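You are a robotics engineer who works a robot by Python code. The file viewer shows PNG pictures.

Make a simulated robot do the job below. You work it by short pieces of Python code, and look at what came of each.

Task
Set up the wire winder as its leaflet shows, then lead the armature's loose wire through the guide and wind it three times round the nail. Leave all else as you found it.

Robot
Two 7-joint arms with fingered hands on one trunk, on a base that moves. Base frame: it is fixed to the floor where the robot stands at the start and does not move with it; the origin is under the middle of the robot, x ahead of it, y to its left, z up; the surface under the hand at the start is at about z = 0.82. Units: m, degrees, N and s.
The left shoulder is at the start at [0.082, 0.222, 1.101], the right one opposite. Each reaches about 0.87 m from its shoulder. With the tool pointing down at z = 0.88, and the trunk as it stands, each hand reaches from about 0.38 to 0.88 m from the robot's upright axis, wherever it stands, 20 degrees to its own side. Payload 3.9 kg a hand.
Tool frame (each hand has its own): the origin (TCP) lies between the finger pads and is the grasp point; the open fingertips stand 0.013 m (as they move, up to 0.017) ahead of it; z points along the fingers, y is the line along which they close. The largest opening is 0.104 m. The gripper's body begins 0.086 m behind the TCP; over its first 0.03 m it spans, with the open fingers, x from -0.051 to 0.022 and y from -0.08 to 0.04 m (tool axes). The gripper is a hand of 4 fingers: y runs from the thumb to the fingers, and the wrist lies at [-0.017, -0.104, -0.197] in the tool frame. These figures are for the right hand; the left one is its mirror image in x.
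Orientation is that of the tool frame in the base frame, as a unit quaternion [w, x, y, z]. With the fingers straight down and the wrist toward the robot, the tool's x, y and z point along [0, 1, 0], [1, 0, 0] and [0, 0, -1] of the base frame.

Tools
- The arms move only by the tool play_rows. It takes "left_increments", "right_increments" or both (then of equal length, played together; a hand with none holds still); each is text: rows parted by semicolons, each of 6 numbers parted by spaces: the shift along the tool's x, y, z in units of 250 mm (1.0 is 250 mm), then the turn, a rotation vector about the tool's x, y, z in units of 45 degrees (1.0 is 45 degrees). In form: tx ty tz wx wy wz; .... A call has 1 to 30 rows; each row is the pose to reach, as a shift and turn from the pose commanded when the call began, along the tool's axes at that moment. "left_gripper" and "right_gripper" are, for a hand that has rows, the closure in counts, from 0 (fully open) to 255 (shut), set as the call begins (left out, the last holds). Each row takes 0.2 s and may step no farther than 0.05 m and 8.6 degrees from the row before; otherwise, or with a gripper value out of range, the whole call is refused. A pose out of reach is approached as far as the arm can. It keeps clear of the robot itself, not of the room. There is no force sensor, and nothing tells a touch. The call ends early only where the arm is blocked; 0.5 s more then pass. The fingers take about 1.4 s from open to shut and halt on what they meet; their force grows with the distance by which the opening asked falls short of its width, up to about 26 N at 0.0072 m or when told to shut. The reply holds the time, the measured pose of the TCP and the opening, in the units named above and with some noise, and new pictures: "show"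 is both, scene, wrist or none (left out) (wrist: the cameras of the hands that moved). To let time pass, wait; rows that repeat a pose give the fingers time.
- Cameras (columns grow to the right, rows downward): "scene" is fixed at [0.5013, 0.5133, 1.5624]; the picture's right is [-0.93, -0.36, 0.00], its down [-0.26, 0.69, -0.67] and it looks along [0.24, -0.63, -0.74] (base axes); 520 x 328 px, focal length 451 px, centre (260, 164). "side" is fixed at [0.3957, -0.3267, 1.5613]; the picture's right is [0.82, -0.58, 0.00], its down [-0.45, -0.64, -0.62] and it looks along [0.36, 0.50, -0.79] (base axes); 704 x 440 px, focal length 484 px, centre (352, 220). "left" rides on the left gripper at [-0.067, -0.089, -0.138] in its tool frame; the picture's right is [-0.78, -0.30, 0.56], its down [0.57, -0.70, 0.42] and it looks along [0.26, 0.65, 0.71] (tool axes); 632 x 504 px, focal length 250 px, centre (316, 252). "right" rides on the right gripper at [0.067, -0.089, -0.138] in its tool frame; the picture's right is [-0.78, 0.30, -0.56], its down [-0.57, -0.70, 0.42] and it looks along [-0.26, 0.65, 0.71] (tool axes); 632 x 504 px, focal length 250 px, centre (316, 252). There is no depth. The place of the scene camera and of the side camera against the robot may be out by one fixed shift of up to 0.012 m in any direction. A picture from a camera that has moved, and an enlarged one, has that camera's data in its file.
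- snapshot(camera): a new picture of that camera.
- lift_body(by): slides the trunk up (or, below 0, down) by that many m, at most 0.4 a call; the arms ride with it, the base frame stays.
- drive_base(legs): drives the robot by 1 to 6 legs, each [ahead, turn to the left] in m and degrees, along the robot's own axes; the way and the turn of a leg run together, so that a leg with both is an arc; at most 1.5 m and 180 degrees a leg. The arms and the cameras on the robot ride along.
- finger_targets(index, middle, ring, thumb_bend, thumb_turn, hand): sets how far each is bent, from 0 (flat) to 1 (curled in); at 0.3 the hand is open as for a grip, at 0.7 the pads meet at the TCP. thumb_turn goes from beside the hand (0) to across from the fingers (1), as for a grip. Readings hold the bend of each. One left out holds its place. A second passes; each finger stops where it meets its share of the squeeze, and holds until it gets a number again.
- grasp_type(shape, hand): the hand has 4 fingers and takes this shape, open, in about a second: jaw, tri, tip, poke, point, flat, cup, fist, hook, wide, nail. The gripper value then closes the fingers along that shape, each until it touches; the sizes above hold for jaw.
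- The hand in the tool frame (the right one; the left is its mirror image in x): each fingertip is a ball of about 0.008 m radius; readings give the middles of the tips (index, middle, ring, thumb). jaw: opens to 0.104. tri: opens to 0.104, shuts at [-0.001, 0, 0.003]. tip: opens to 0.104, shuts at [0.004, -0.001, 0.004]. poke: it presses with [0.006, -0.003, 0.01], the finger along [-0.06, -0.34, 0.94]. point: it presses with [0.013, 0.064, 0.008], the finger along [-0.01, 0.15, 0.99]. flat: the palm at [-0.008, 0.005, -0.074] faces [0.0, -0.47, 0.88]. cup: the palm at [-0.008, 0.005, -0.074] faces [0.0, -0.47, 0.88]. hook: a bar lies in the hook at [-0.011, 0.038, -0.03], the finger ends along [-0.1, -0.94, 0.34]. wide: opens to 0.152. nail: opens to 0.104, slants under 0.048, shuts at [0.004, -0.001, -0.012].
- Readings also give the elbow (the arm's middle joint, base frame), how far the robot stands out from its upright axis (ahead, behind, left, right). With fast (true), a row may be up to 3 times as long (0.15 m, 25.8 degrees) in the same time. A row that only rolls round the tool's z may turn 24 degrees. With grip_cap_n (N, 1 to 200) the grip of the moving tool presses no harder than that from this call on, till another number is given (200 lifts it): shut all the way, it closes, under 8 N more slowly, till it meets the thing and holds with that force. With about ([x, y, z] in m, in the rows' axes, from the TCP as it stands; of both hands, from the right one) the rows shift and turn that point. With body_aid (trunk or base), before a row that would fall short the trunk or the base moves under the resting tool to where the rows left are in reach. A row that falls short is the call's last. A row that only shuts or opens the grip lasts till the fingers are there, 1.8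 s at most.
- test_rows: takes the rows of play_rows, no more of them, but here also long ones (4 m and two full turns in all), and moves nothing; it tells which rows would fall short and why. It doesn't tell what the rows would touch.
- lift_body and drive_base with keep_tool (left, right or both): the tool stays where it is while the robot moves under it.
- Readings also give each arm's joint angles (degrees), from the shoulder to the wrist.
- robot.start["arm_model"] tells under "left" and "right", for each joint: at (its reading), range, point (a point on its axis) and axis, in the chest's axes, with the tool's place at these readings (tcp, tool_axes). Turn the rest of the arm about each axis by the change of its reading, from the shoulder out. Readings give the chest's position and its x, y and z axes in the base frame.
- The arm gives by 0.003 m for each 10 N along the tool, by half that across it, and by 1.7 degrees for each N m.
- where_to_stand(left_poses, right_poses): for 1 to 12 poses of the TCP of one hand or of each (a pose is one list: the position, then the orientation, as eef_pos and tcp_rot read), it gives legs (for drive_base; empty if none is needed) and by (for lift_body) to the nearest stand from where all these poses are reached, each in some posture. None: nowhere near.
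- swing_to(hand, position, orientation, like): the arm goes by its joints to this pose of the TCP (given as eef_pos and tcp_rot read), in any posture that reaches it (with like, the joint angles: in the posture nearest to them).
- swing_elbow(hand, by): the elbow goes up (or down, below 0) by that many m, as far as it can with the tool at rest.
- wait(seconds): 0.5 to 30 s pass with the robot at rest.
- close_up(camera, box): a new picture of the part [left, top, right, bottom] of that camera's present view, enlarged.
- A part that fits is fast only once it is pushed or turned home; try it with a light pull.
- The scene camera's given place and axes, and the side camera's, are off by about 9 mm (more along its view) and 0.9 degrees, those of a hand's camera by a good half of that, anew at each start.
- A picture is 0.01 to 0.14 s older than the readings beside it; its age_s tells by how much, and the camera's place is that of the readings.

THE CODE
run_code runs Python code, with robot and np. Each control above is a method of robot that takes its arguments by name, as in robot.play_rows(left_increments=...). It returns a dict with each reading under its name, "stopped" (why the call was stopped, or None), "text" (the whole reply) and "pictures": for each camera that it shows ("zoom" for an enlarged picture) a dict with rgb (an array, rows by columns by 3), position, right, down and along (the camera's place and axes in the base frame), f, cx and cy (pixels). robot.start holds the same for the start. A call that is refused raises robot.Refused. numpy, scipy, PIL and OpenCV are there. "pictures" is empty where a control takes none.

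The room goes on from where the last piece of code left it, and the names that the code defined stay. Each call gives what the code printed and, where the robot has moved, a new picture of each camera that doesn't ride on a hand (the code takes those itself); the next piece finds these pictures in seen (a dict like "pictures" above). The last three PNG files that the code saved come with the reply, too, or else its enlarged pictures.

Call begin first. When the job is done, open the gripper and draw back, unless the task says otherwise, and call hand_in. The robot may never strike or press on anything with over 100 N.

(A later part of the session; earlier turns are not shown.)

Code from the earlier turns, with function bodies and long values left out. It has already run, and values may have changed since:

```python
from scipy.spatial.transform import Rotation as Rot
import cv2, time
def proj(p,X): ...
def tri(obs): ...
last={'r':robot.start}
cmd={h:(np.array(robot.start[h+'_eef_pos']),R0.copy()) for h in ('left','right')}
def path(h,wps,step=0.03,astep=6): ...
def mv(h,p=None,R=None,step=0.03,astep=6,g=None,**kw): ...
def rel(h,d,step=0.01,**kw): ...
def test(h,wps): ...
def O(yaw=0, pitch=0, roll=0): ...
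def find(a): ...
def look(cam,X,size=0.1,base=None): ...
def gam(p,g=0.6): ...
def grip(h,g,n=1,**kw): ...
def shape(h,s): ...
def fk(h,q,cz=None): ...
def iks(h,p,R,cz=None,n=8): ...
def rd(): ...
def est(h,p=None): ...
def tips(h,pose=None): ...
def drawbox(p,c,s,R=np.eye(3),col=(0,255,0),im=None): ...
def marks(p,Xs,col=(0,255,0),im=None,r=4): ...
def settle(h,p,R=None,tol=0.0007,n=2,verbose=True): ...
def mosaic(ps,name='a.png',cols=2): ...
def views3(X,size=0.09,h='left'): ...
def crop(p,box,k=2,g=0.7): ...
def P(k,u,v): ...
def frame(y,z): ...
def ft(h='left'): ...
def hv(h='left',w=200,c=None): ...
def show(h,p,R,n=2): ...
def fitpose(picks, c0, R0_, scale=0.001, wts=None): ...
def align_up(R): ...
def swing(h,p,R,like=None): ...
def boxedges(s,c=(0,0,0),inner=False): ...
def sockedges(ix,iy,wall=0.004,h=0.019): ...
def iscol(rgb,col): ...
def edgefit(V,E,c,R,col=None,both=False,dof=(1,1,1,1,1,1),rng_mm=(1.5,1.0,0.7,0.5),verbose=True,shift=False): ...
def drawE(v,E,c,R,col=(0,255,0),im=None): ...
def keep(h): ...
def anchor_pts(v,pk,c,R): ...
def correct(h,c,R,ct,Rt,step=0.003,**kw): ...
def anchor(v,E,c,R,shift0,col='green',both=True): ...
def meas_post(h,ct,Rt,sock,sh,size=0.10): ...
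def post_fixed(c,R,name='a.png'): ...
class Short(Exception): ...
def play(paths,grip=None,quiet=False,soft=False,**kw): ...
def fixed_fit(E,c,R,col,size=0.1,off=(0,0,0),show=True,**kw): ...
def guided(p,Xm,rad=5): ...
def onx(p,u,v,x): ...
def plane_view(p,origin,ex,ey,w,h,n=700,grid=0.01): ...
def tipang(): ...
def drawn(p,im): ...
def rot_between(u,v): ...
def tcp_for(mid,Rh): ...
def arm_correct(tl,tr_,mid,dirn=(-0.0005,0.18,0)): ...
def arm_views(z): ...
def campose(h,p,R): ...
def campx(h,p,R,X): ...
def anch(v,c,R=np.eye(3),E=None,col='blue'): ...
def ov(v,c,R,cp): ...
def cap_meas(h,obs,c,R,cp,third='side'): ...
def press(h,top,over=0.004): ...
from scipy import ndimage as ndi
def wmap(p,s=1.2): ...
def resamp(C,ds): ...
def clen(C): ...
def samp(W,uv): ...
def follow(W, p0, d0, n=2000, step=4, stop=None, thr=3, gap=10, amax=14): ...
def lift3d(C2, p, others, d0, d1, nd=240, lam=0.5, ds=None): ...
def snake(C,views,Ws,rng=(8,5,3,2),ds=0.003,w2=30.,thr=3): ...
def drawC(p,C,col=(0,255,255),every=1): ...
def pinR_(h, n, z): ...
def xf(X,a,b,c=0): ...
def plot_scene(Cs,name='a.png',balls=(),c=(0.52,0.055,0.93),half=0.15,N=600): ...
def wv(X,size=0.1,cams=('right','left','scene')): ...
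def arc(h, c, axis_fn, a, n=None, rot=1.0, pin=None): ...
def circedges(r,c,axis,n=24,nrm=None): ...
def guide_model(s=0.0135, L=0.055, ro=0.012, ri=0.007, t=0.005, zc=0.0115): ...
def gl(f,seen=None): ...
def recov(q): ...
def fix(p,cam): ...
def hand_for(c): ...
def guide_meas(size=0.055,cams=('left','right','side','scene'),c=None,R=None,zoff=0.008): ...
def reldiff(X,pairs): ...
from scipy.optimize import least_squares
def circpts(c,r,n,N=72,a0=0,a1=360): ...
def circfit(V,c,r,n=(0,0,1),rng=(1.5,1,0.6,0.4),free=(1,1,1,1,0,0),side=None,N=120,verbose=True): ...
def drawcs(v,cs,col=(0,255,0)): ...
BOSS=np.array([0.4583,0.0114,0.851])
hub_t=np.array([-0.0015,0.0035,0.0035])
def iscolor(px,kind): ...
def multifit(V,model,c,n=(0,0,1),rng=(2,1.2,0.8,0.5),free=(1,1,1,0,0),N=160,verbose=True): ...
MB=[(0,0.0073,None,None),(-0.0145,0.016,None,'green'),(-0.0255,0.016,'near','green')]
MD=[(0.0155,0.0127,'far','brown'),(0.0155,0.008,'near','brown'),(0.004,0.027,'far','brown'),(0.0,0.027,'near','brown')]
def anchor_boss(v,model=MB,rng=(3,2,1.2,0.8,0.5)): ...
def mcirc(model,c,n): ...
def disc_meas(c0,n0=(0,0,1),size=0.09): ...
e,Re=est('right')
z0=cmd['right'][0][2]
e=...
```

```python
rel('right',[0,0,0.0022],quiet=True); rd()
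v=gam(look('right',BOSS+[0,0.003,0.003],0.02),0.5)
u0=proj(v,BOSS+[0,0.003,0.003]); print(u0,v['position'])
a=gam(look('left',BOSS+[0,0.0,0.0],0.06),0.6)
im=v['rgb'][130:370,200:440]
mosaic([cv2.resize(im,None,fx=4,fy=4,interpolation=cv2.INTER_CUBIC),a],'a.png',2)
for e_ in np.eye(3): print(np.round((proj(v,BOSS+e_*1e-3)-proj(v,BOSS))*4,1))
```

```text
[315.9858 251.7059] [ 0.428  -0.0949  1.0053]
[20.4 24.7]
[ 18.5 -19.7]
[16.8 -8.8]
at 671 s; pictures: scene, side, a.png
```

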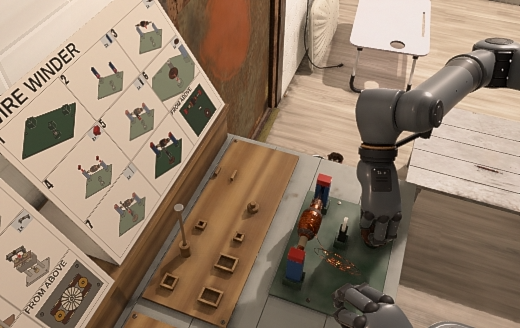

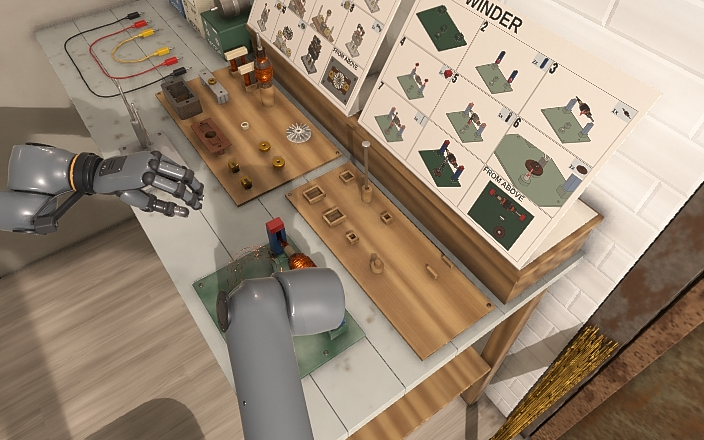

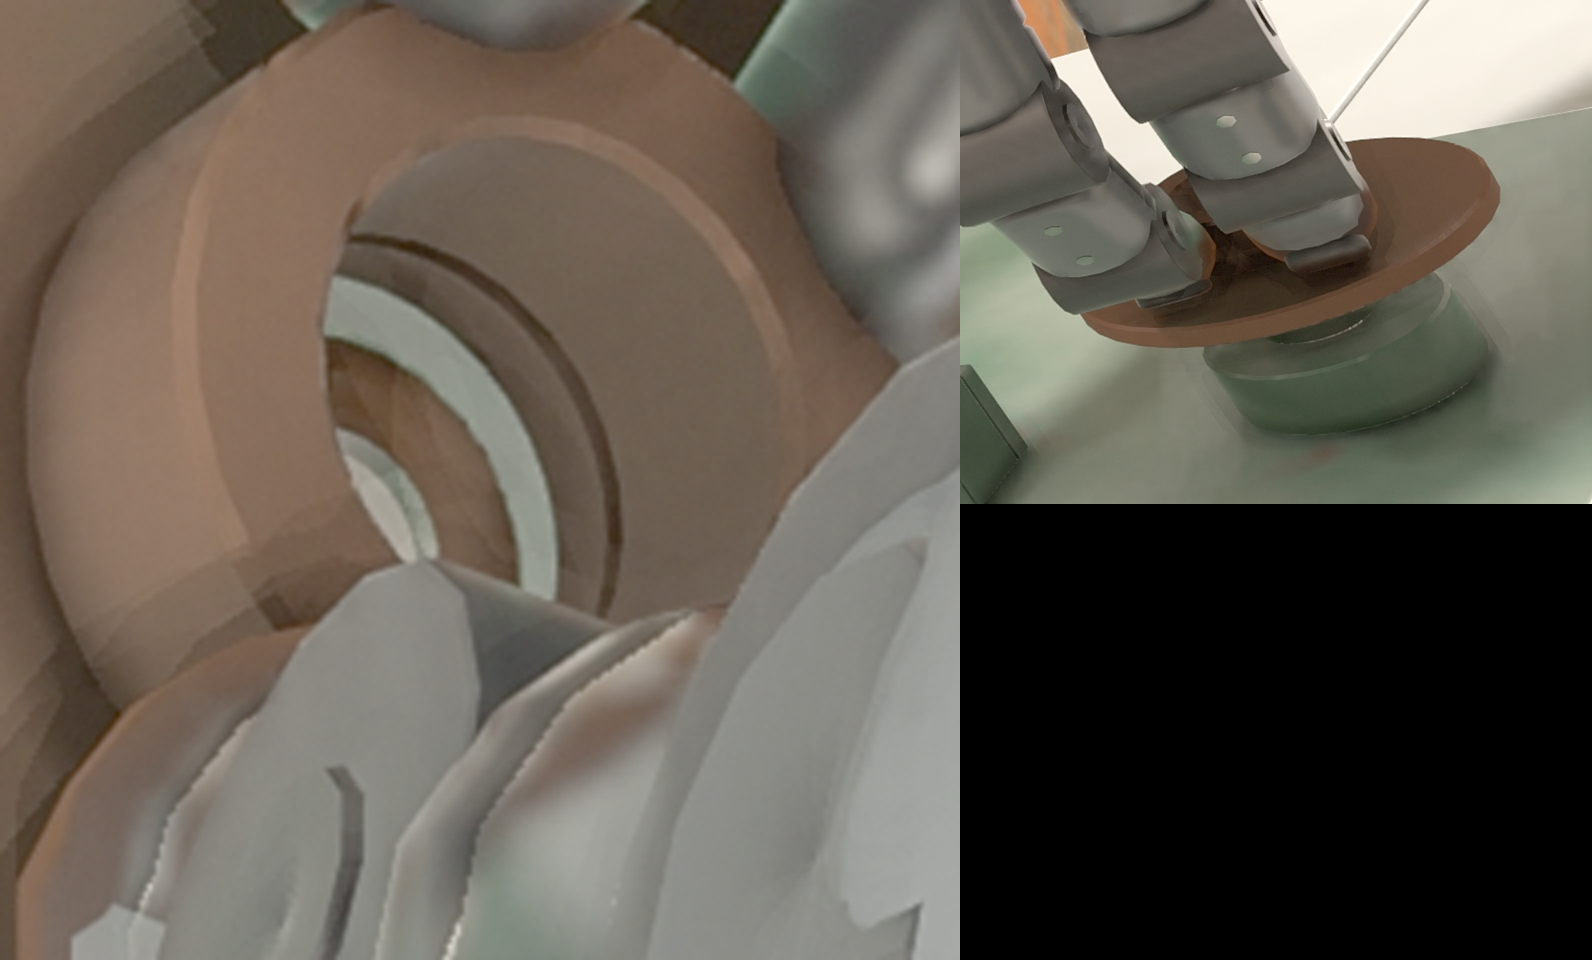

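```python
rel('right',[0,0,0.001],quiet=True); rel('right',[0.0005,-0.0011,0],quiet=True); rd()
def holeview():
    v=gam(look('right',BOSS+[0,0.003,0.003],0.02),0.5); return cv2.resize(v['rgb'][150:350,220:420],None,fx=3,fy=3,interpolation=cv2.INTER_CUBIC)
a=holeview()
for dz in (0.002,0.002):
    rel('right',[0,0,-dz],step=0.001,quiet=True); rd(); e,_=est('right'); print(np.round(cmd['right'][0],4),np.round((e-cmd['right'][0])*1e3,1))
    if (e-cmd['right'][0])[2]>0.0017: break
mosaic([a,holeview(),gam(look('left',BOSS,0.06),0.6)],'a.png',3)
```

```text
[0.4576 0.0047 0.8662] [0.1 1.9 1.6]
[0.4576 0.0047 0.8642] [0.1 2.6 0.9]
at 675 s; pictures: scene, side, a.png
```

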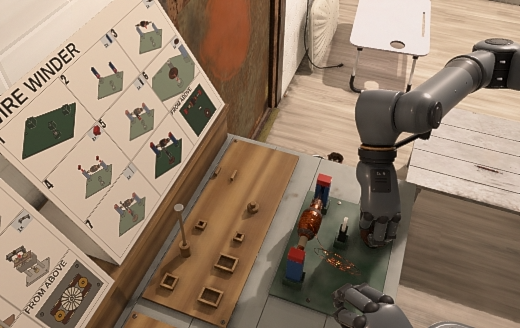

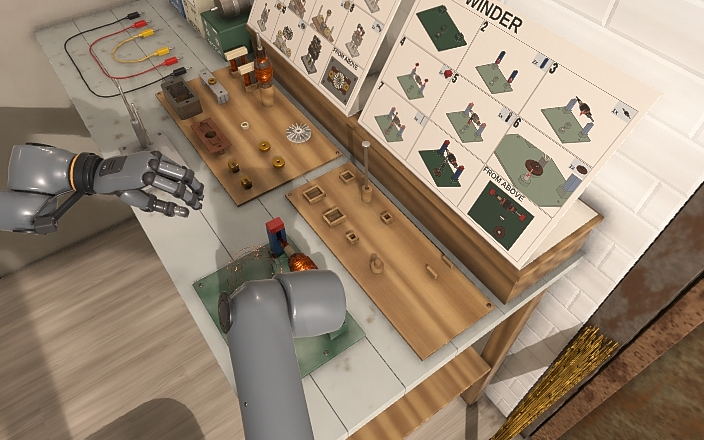

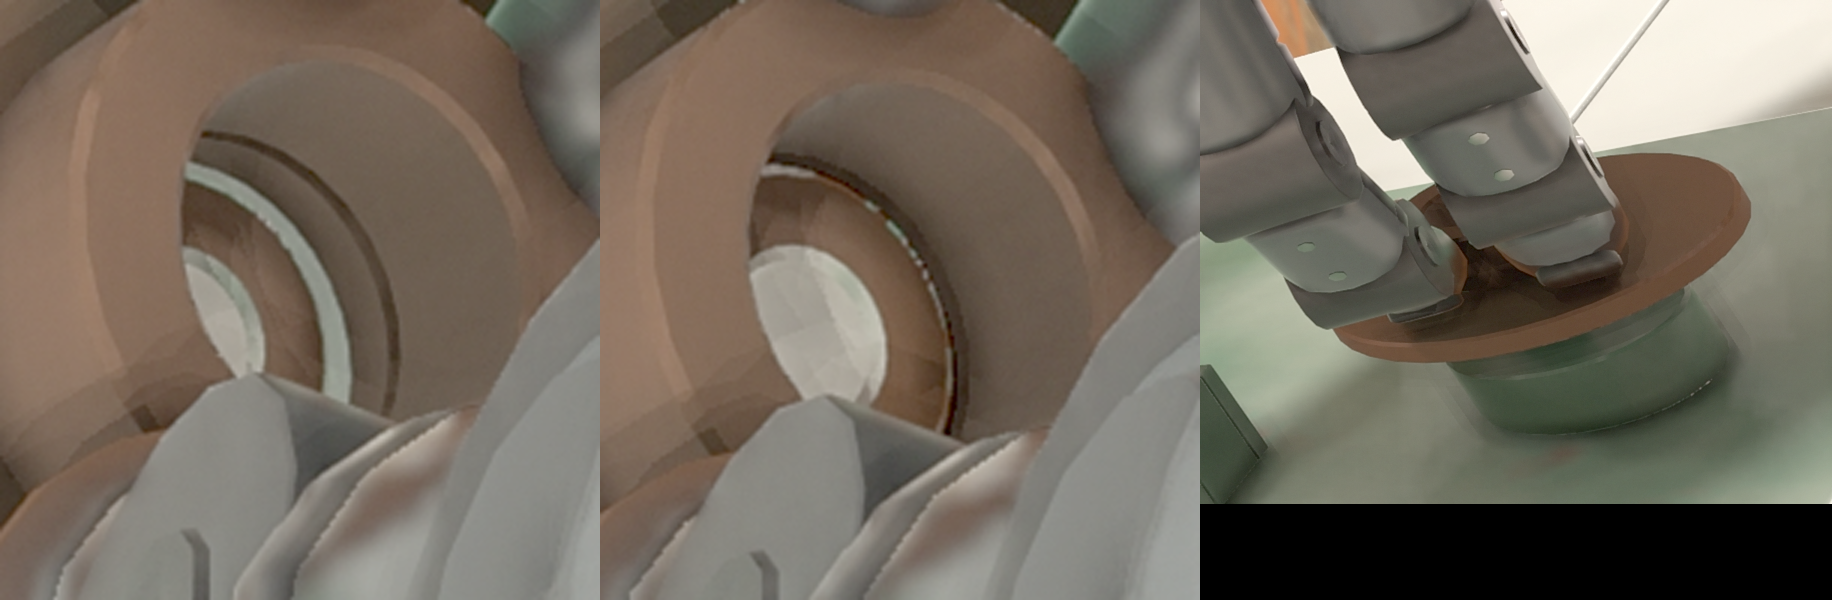

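```python
for dz in (0.004,0.004,0.002,0.002,0.002,0.002):
    rel('right',[0,0,-dz],step=0.0015,quiet=True); rd(); e,_=est('right'); print(np.round(cmd['right'][0],4),np.round((e-cmd['right'][0])*1e3,1))
    if (e-cmd['right'][0])[2]>0.0028: break
mosaic([holeview(),gam(look('left',BOSS-[0,0,0.01],0.08),0.6),gam(look('scene',BOSS,0.06),0.6)],'a.png',3)
```

```text
[0.4576 0.0047 0.8602] [0.1 2.5 1.3]
[0.4576 0.0047 0.8562] [-1.   2.8  0.5]
[0.4576 0.0047 0.8542] [-0.5  2.3  1.4]
[0.4576 0.0047 0.8522] [-0.4  2.5  3. ]
at 680 s; pictures: scene, side, a.png
```

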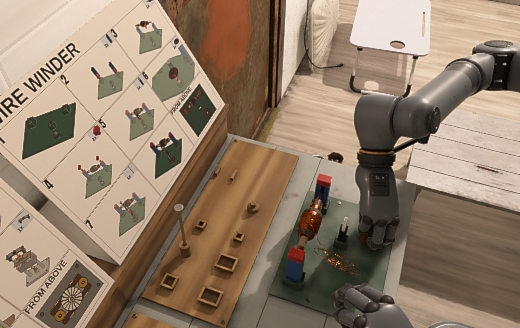

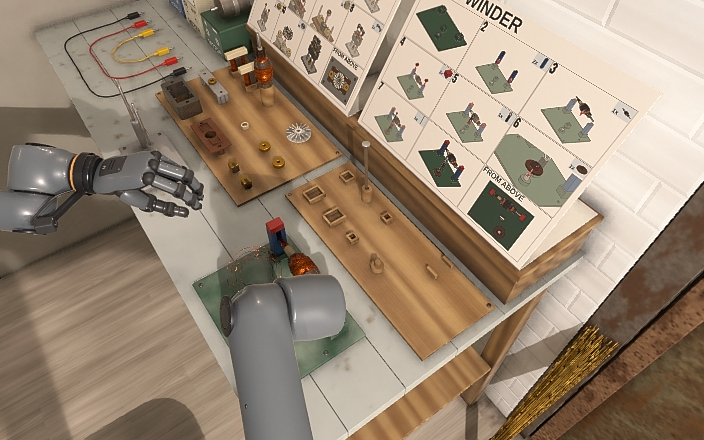

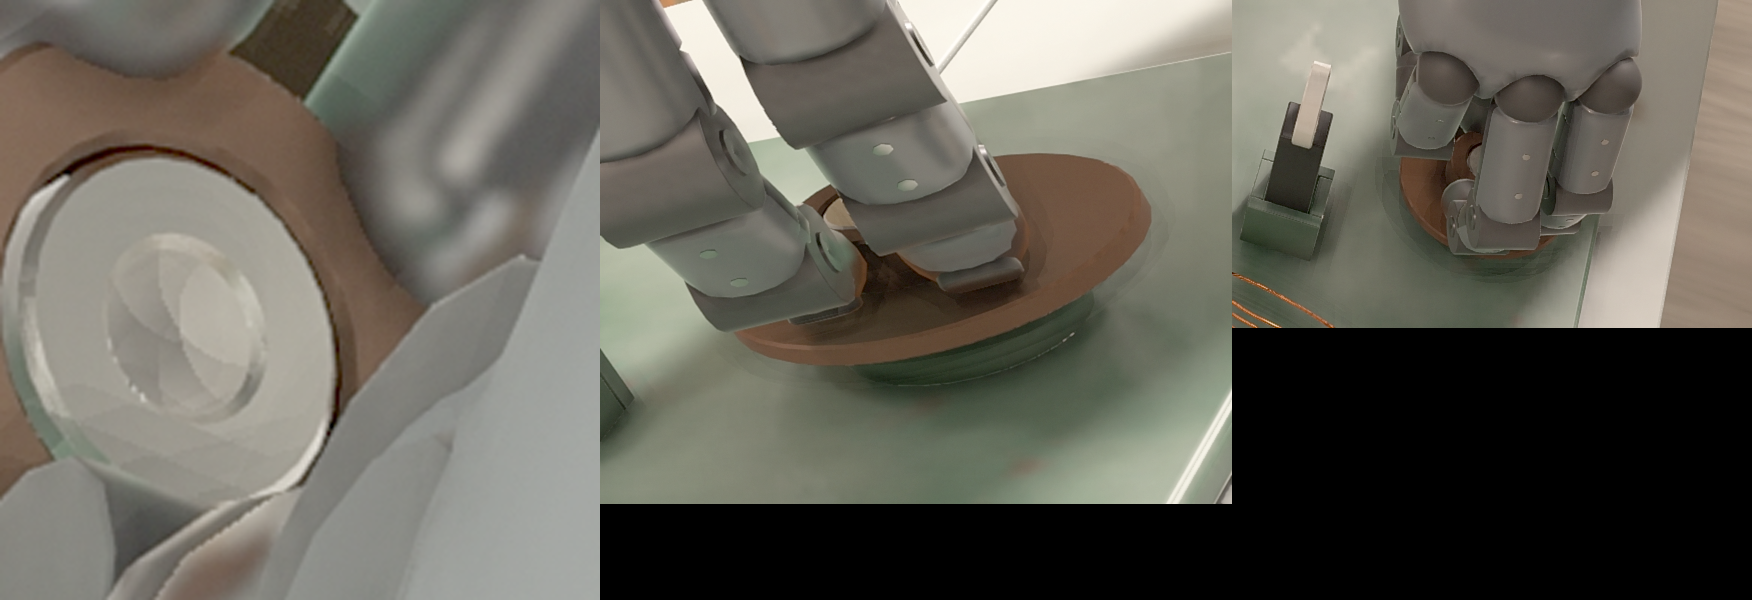

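```python
rel('right',[0,0,0.0035],quiet=True); grip('right',195); grip('right',175)
rel('right',[0,0,0.03],step=0.006); rel('right',[0,-0.03,0.05])
mv('right',[0.50,-0.17,1.02],O(60))
swing('right',[0.50,-0.19,1.0],O(50,45),like=[15,55,-10,115,-80,35,125])
shape('right','tip'); grip('right',170)
mv('right',[0.48,-0.16,0.93],O(50,45)); print(last['r']['right_joint angles'])
Vb=[gam(look(k,BOSS-[0,0,0.005],0.08)) for k in ('right','scene','side')]
hb=circfit(Vb[1:],BOSS+[0,0,0.001],0.0127,free=(1,1,1,0,0,0))
mosaic([drawcs(v,[hb]) for v in Vb],'b.png',3)
Vn=[gam(look(k,[0.777,0.163,0.915],0.16)) for k in ('side','scene')]
mosaic(Vn,'a.png',2)
```

```text
right pos [0.4579 0.0078 0.8873] err mm [0.3 3.1 1.6] aerr 0.17 w 0.0312 t 683.6 stop None
right pos [ 0.458  -0.0224  0.9361] err mm [0.4 2.9 0.4] aerr 0.18 w 0.0312 t 685.4 stop None
right pos [ 0.4993 -0.1671  1.0189] err mm [-0.7  2.9 -1.1] aerr 0.38 w 0.0312 t 687.8 stop None
right pos [ 0.5003 -0.1907  1.0002] err mm [ 0.3 -0.7  0.2] aerr 0.16 w 0.0313 t 691.7 stop None
[-9.2, 66.8, 4.0, 118.7, -49.1, 31.1, 116.1]
right pos [ 0.4805 -0.1592  0.9288] err mm [ 0.5  0.8 -1.2] aerr 0.20 w 0.0343 t 695.8 stop None
[-13.2, 59.2, -4.3, 120.9, -53.8, 26.8, 107.5]
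circle [458.55  10.55 851.17] r 12.7 n [0. 0. 1.] pts [118, 120] med 0.15
at 696 s; pictures: scene, side, b.png, a.png
```

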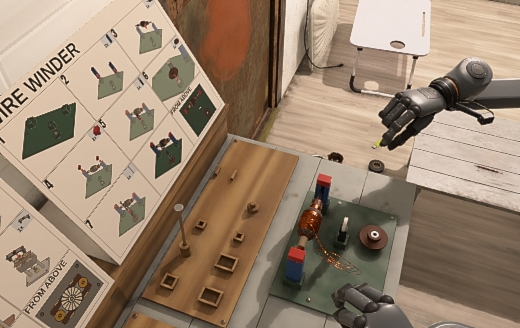

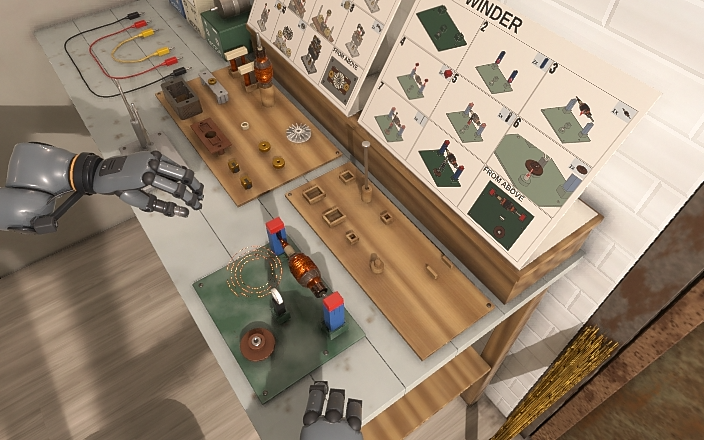

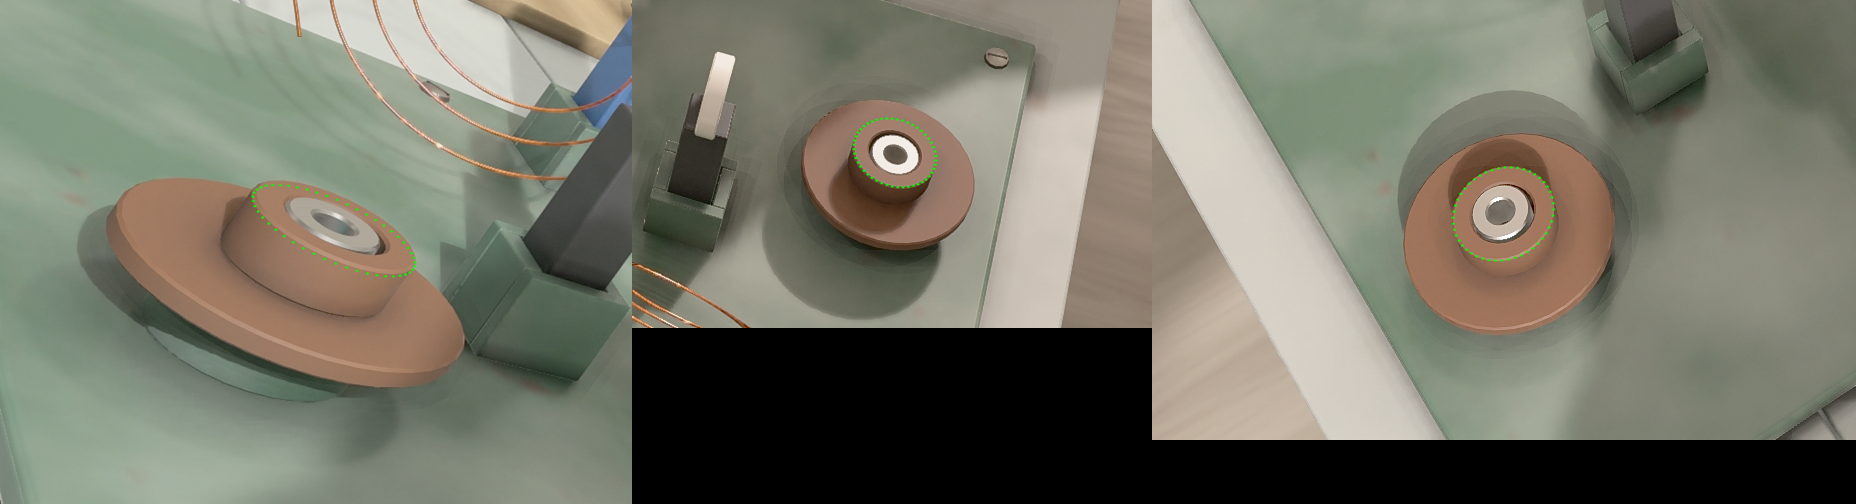

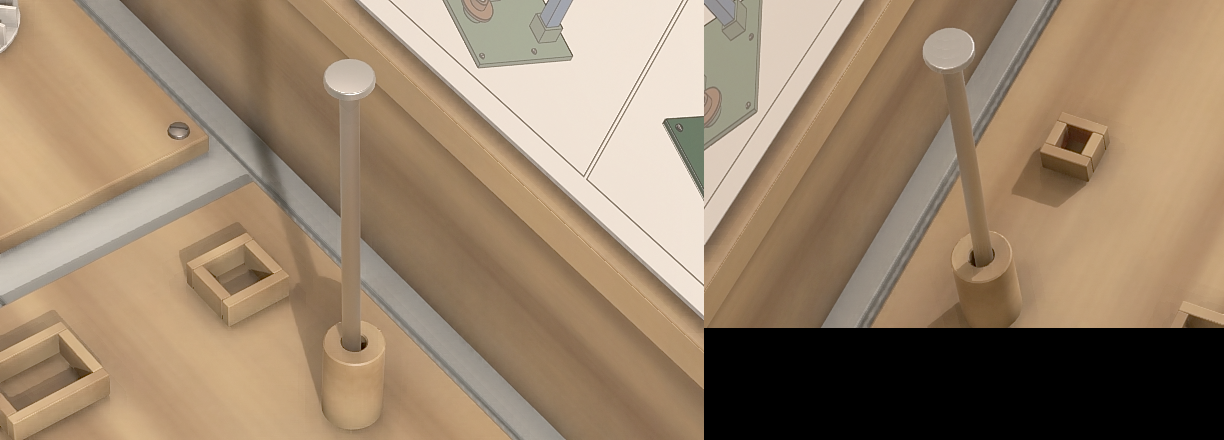

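```python
hd,res_=tri([P(0,350,77),P(1,949,48)]); print(hd,res_)
hd,rh,_=circfit(Vn,hd,0.0075,side='far')
hol,res_=tri([P(0,353,344),P(1,981,257)]); print(hol)
Rt=O(-20); npt=np.array([0.0012,0.002,0.0035])
print(show('left',hd-[0,0,0.007],Rt))
for yw in (-30,-50,-70,-90): print(yw,show('left',[0.458,0.011,0.965],O(yw)))
mv('left',[0.52,0.27,1.07],O(-25,40))
swing('left',[0.66,0.22,1.09],Rt,like=[50,75,-30,120,90,-70,0])
shape('left','tri'); grip('left',190,grip_cap_n=6)
pn=hd+[0,0,-0.0035-0.0065]-Rt@npt
mv('left',pn+[0,0,0.04],Rt); settle('left',pn+[0,0,0.04])
V=views3(hd,0.09); h_=circfit(V,hd,rh,side='far',free=(1,1,1,0,0,0))
mosaic([drawcs(v,[h_]) for v in V],'a.png',3)
```

```text
[0.7738 0.1622 0.9756] [0.0, 0.0]
circle [773.86 162.39 975.66] r 7.29 n [0. 0. 1.] pts [56, 56] med 0.0
[0.7789 0.1622 0.8588]
[([98, 49, -96, 67, 100, -46, 19], 50), ([73, 41, -49, 65, 66, -67, 15], 47)]
-30 [([70, 60, -50, 120, -111, 76, -136], 23), ([61, 57, -52, 139, 56, -83, 61], 4)]
-50 [([66, 63, -50, 116, -98, 67, -163], 9), ([56, 57, -45, 137, 67, -75, 36], 7)]
-70 [([56, 57, -41, 131, 82, -72, 10], 12), ([88, 70, -80, 111, -69, 48, 164], 7)]
-90 [([82, 65, -74, 104, -59, 57, 138], 34), ([58, 51, -41, 102, -81, 77, 145], 26)]
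left pos [0.5213 0.2714 1.0714] err mm [1.3 1.4 1.4] aerr 0.13 w 0.0213 t 697.3 stop None
left pos [0.6609 0.2211 1.0903] err mm [0.9 1.1 0.3] aerr 0.33 w 0.0213 t 701.3 stop None
[71.9, 66.4, -41.5, 96.0, 79.0, -79.4, 23.9]
left pos [0.7701 0.1607 1.0107] err mm [-1.5 -1.2  1.5] aerr 0.11 w 0.0263 t 705.9 stop None
settled [0.7721 0.1624 1.0088] err [ 0.6  0.5 -0.4] cmd off [ 1.3  1.3 -0.2]
circle [773.84 162.41 975.66] r 7.29 n [0. 0. 1.] pts [26, 56, 50] med 0.02
at 707 s; pictures: scene, side, a.png
```

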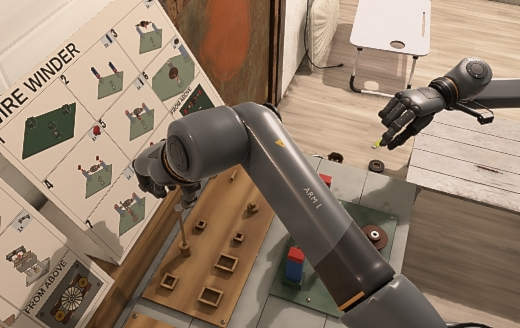

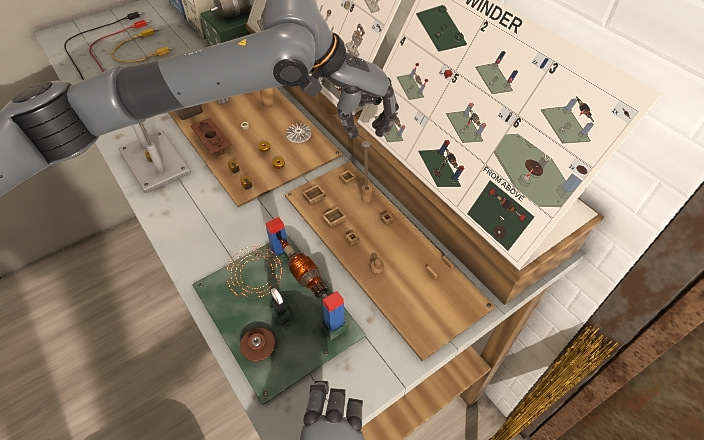

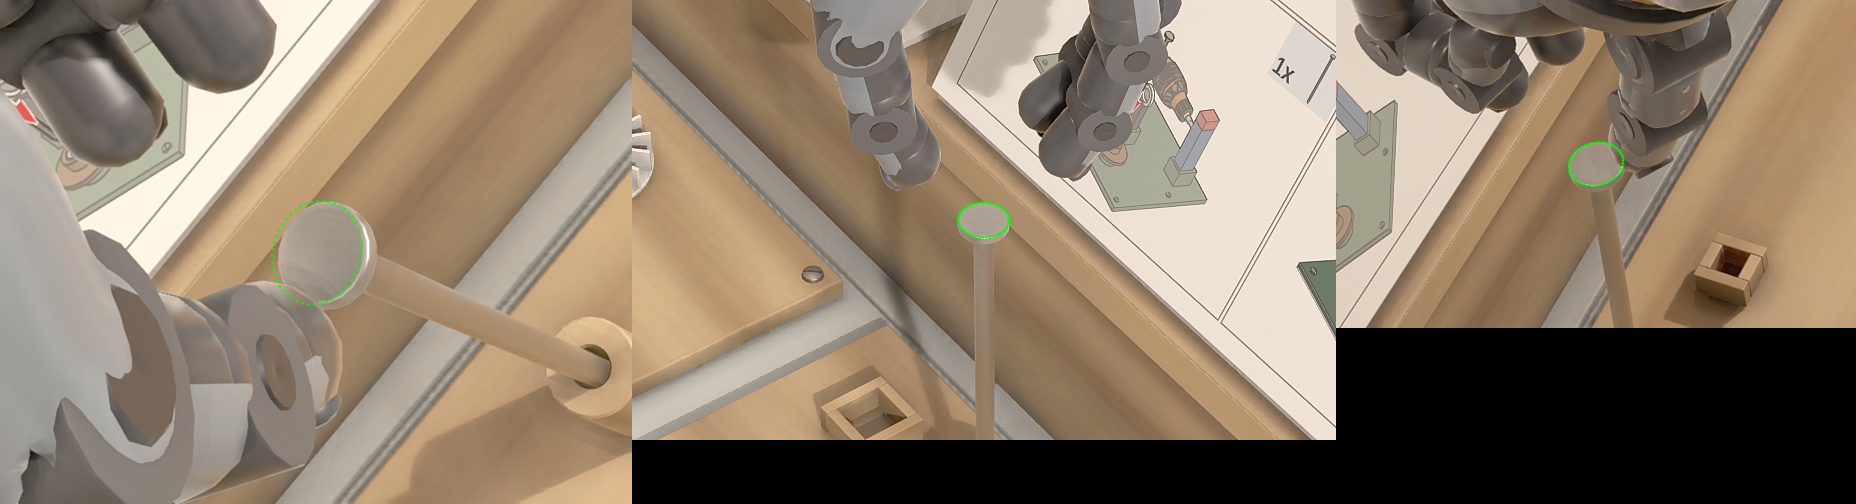

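```python
rel('left',[0.0004,0,-0.040],step=0.006); settle('left',pn+[0.0004,0,0],n=1)
grip('left',222,grip_cap_n=6); grip('left',255,grip_cap_n=6); rd(); print(last['r']['left_fingertips'],last['r']['left_grip_width'])
V0=views3(hd-[0,0,0.02],0.09)
rel('left',[0,0,0.008],step=0.002); robot.wait(seconds=2); rd(); print(last['r']['left_fingertips'],last['r']['left_grip_width'])
V=views3(hd-[0,0,0.02],0.09)
mosaic(V0+V,'a.png',3)
```

```text
left pos [0.7741 0.1628 0.9683] err mm [ 0.8 -0.5 -0.6] aerr 0.11 w 0.0263 t 708.6 stop None
settled [0.7722 0.1615 0.97  ] err [ 0.2 -0.4  0.8] cmd off [-0.3  0.3  0.1]
[[-0.0068, 0.0039, 0.0041], [0.0109, 0.0075, 0.0038], [0.0296, -0.0061, -0.063], [0.0, -0.0087, 0.0035]] 0.0001
left pos [0.7721 0.1623 0.9773] err mm [ 0.5  0.1 -0. ] aerr 0.17 w 0.0001 t 713.4 stop None
[[-0.0068, 0.0039, 0.0041], [0.0109, 0.0075, 0.0038], [0.0302, -0.0059, -0.0638], [0.0, -0.0087, 0.0035]] 0.0001
at 716 s; pictures: scene, side, a.png
```

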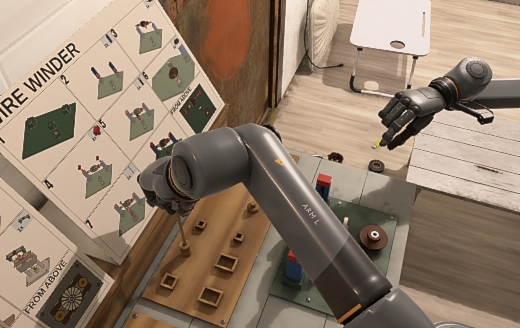

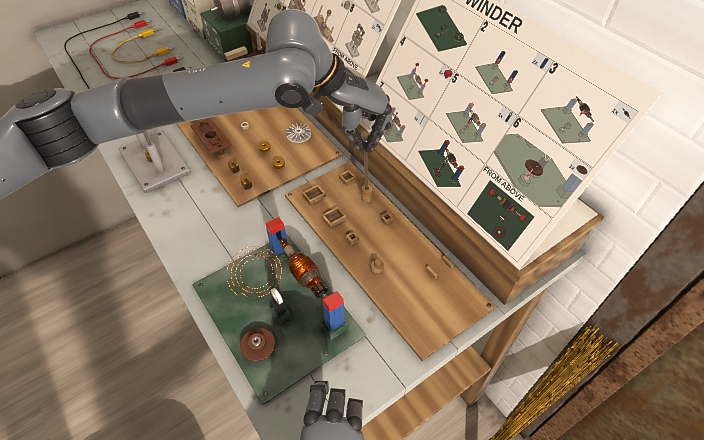

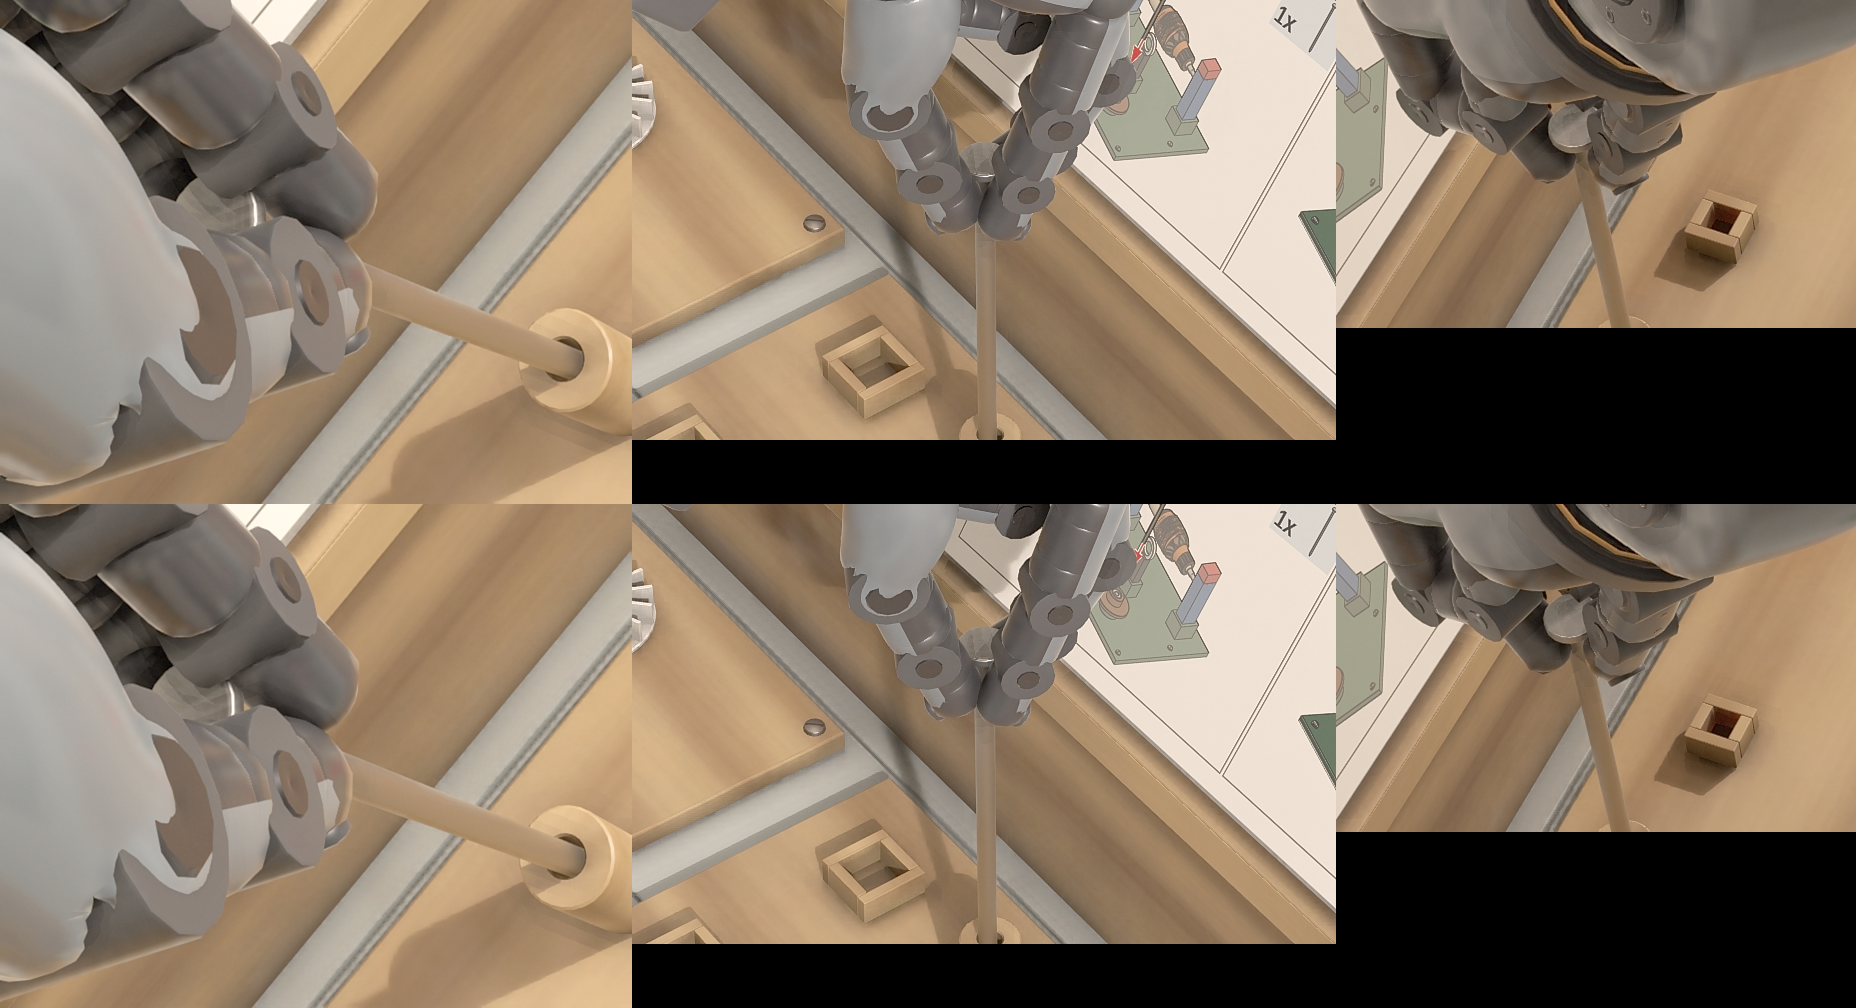

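```python
rel('left',[-0.0008,0,0.036],step=0.004); robot.wait(seconds=1); rd(); print(last['r']['left_fingertips'])
V=views3(np.array([0.777,0.162,0.90]),0.10)
V[1]=gam(look('side',[0.776,0.162,0.935],0.17)); V[2]=gam(look('scene',[0.776,0.162,0.935],0.17))
mosaic(V,'a.png',3)
```

```text
left pos [0.7713 0.1617 1.0132] err mm [ 0.5 -0.5 -0.1] aerr 0.20 w 0.0001 t 718.3 stop None
[[-0.0069, 0.0016, 0.0044], [0.0109, 0.0075, 0.0038], [0.0286, -0.0045, -0.062], [-0.0001, -0.0072, 0.002]]
at 720 s; pictures: scene, side, a.png
```

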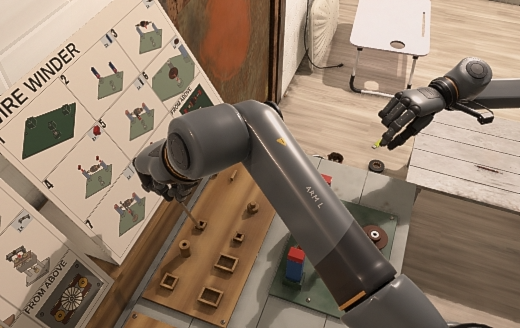

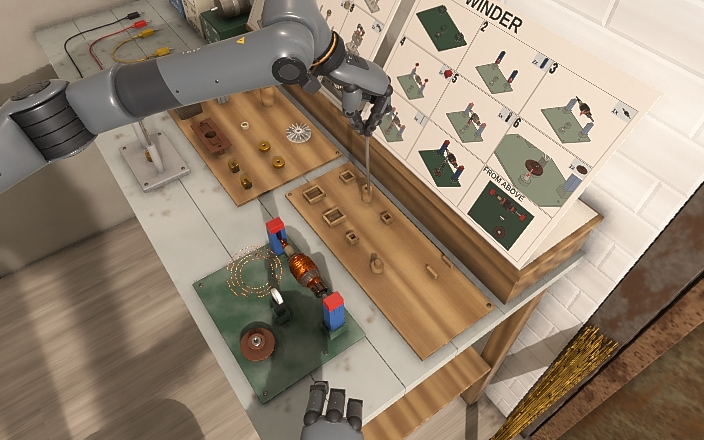

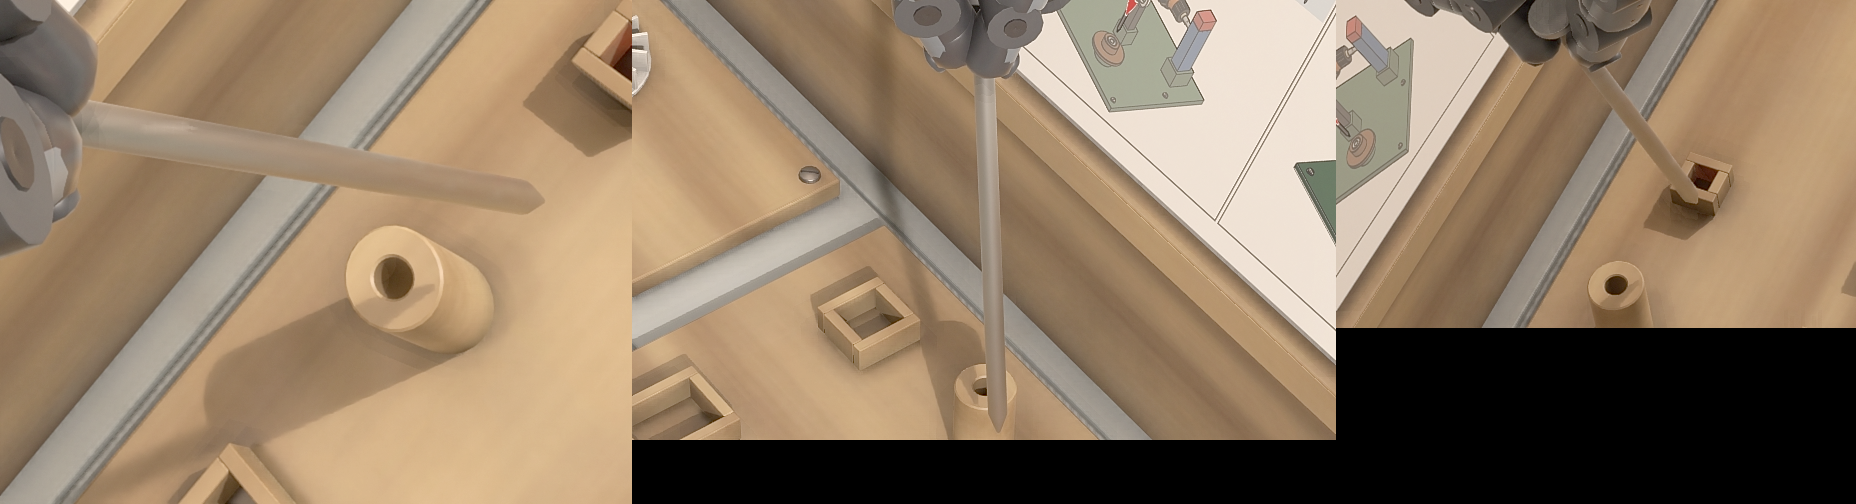

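```python
tip0,r_=tri([P(0,544,201),P(1,998,433),P(2,1697,203)]); print(tip0,r_)
def rodfit(V,A,B,r=0.003,rng=(3,2,1.2,0.7),t0=0.2,t1=0.92,verbose=True):
    # refine the line A(top)-B(tip) by its two silhouettes; moves only across the line
    A=np.array(A,float);B=np.array(B,float); ims=[ndi.gaussian_filter(v['rgb'].astype(np.float32),(1,1,0)) for v in V]
    for rm in rng:
        d=(B-A)/np.linalg.norm(B-A); u=np.cross(d,[1,0.3,0]); u/=np.linalg.norm(u); w=np.cross(d,u); obs=[]
        for v,im in zip(V,ims):
            t=np.linspace(t0,t1,60); X=A+(B-A)*t[:,None]; m=np.cross(d,X[30]-v['position']); m/=np.linalg.norm(m)
            s=np.arange(-rm,rm+.01,0.05)/1000
            def pr(o): U=proj(v,X[:,None]+(s[None,:,None]+o)*m); return np.stack([samp(im[...,ch],U) for ch in range(3)],-1),U
            h_=0.00035; g=np.sqrt(np.linalg.norm(pr(r+h_)[0]-pr(r-h_)[0],axis=2))+np.sqrt(np.linalg.norm(pr(-r+h_)[0]-pr(-r-h_)[0],axis=2)); U=pr(0)[1]
            ok=(U.min((1,2))>25)&(U[...,0].max(1)<im.shape[1]-25)&(U[...,1].max(1)<im.shape[0]-25)
            g=ndi.uniform_filter1d(g,5,axis=0); j=g.argmax(1); ok&=(j>0)&(j<len(s)-1)
            obs.append((t[ok],m,s[j][ok]))
        def res(x): return np.concatenate([((1-t)*((x[0]*u+x[1]*w)@m)+t*((x[2]*u+x[3]*w)@m))-s_*1000 for t,m,s_ in obs]+[x*0.05])
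        so=least_squares(res,np.zeros(4),loss='cauchy',f_scale=0.2); x=so.x/1000; A=A+x[0]*u+x[1]*w; B=B+x[2]*u+x[3]*w
    if verbose: print('rod',np.round(A*1e3,1),np.round(B*1e3,1),'dir',np.round((B-A)/np.linalg.norm(B-A),3),[len(o[0]) for o in obs],round(float(np.median(np.abs(so.fun[:-4]))),2))
    return A,B
e,Re=est('left'); A_,B_=rodfit(V,e+Re@np.array([0.002,0,0.0035]),tip0)
robot.wait(seconds=5); rd(); print(last['r']['left_fingertips'])
V=views3(np.array([0.765,0.145,0.91]),0.10)
V[1]=gam(look('side',[0.765,0.145,0.935],0.2)); V[2]=gam(look('scene',[0.765,0.145,0.945],0.17))
A_,B_=rodfit(V,A_,B_)
mosaic([drawC(v,resamp([A_,B_],0.005)) for v in V],'a.png',3)
```

```text
[0.7607 0.1308 0.8776] [0.0008, 0.0004, 0.0004]
rod [ 774.6  164.1 1008.5] [760.6 131.1 877.6] dir [-0.103 -0.244 -0.964] [4, 60, 58] 0.04
[[-0.007, 0.0001, 0.0033], [0.0109, 0.0075, 0.0038], [0.0286, -0.0045, -0.062], [0.0006, -0.0081, 0.0017]]
rod [ 775.4  163.6 1008.5] [759.8 132.7 877.3] dir [-0.115 -0.227 -0.967] [59, 4, 59] 0.07
at 725 s; pictures: scene, side, a.png
```

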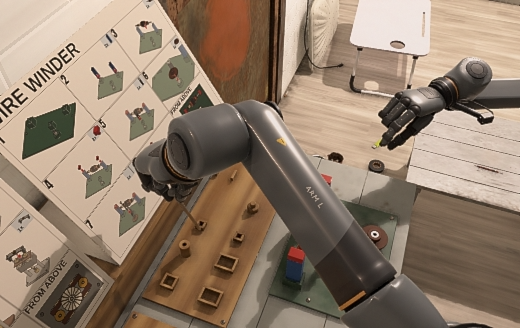

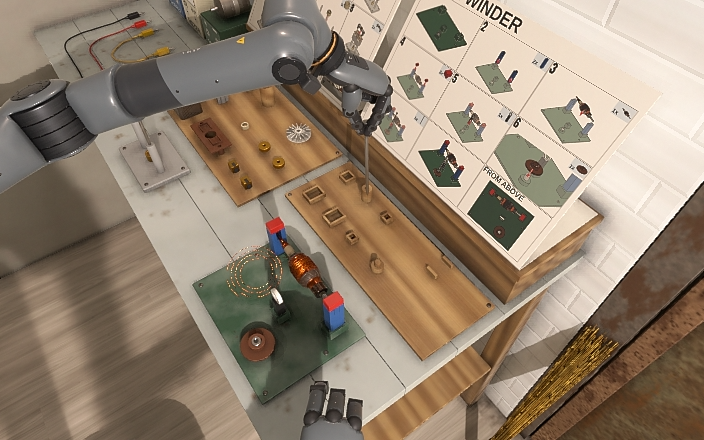

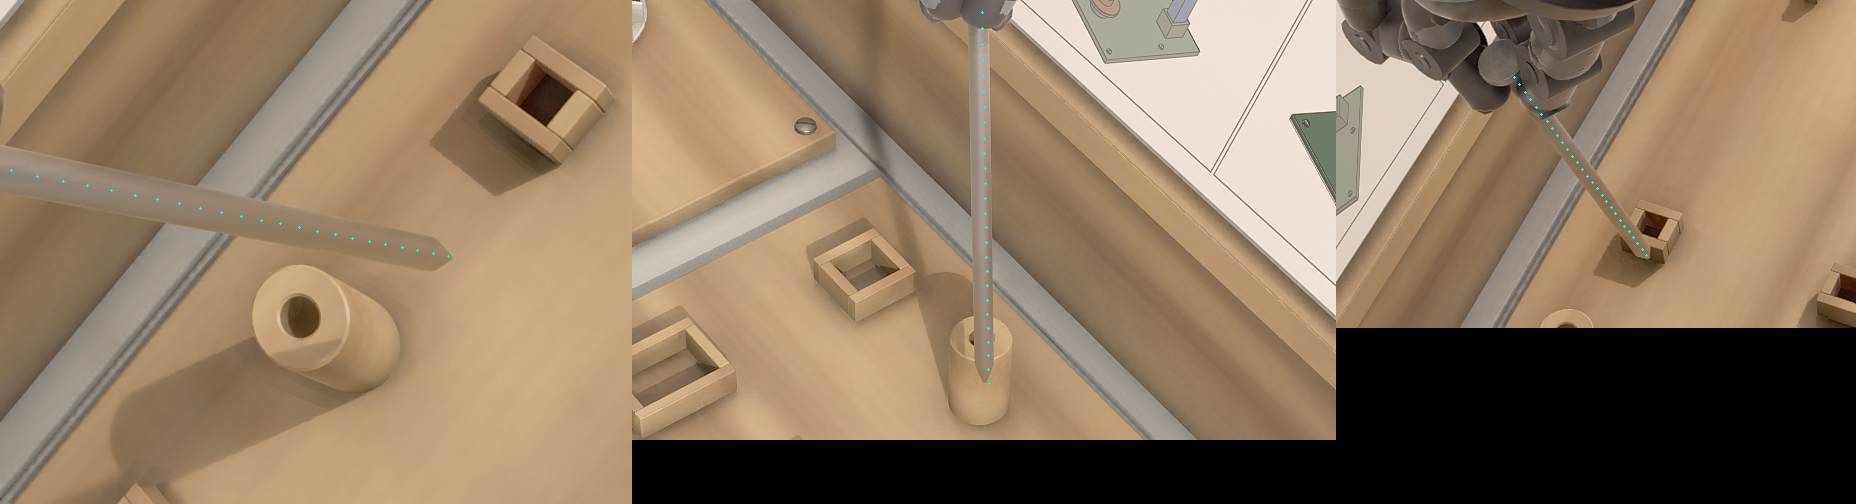

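```python
e,Re=est('left'); NT=Re.T@(B_-e); ND=Re.T@((B_-A_)/np.linalg.norm(B_-A_)); print(NT,ND)
def nailR(yw):
    R=O(yw); return rot_between(R@ND,np.array([0,0,-1.]))@R
for yw in (-20,-40,-60,-75,-90):
    R_=nailR(yw); print(yw,show('left',BOSS-R_@NT,R_),show('left',BOSS+[0,0,0.09]-R_@NT,R_,1))
```

```text
[-0.031  -0.0013  0.1351] [-0.2518 -0.0299  0.9673]
-20 [([93, 55, -67, 120, -114, 88, -119], 23), ([87, 55, -71, 139, 57, -93, 77], 4)] [([104, 58, -64, 114, -102, 90, -126], 24)]
-40 [([81, 61, -56, 123, -112, 78, -143], 20), ([69, 56, -57, 142, 53, -87, 52], 2)] [([91, 62, -52, 117, -100, 83, -148], 24)]
-60 [([40, 23, -13, 123, -134, 105, 168], 3), ([78, 68, -58, 122, -100, 62, -169], 3)] [([74, 61, -41, 137, 79, -80, 27], 7)]
-75 [([49, 47, -26, 118, -106, 82, 164], 8), ([55, 59, -40, 139, 72, -72, 7], 5)] [([69, 62, -36, 134, 88, -75, 8], 10)]
-90 [([81, 72, -69, 115, -70, 50, 141], 29), ([54, 54, -34, 113, -90, 73, 146], 26)] [([92, 74, -68, 110, -60, 58, 141], 31)]
at 725 s; pictures: none, as the robot has not moved
```

```python
Rn_=nailR(-95)
def tipw(X,R): return (np.array(X)-R@NT,R)
wps=[tipw([0.75,0.14,0.90],nailR(-20)),tipw([0.68,0.14,0.95],nailR(-35)),tipw([0.55,0.08,0.95],nailR(-75)),tipw([0.465,0.02,0.94],Rn_),tipw(BOSS+[0,0,0.02],Rn_)]
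test('left',wps+[tipw(BOSS-[0,0,0.03],Rn_)])
play({'left':path('left',wps,0.015,3)}); rd(); print(last['r']['left_joint angles'],last['r']['left_fingertips'])
V=[gam(look(k,BOSS+[0,0,0.025],0.10)) for k in ('left','right','side','scene')]
e,Re=est('left')
mosaic([drawC(v,resamp([e+Re@NT-Re@ND*0.13,e+Re@NT],0.005)) for v in V],'a.png',2)
```

```text
every row is in reach
left fingertips at the last pose, as now bent (base frame): [[0.448, 0.014, 0.955], [0.465, 0.006, 0.959], [0.469, 0.02, 1.027], [0.456, 0.022, 0.958]]
left pos [0.4545 0.0154 1.0082] err mm [-0.   0.8 -1.4] aerr 0.24 w 0.0001 t 733.5 stop None
[60.4, 62.3, -38.2, 132.0, 95.4, -67.7, -19.7] [[-0.007, 0.0001, 0.0033], [0.0109, 0.0075, 0.0038], [0.0286, -0.0045, -0.062], [0.0006, -0.0081, 0.0017]]
at 734 s; pictures: scene, side, a.png
```

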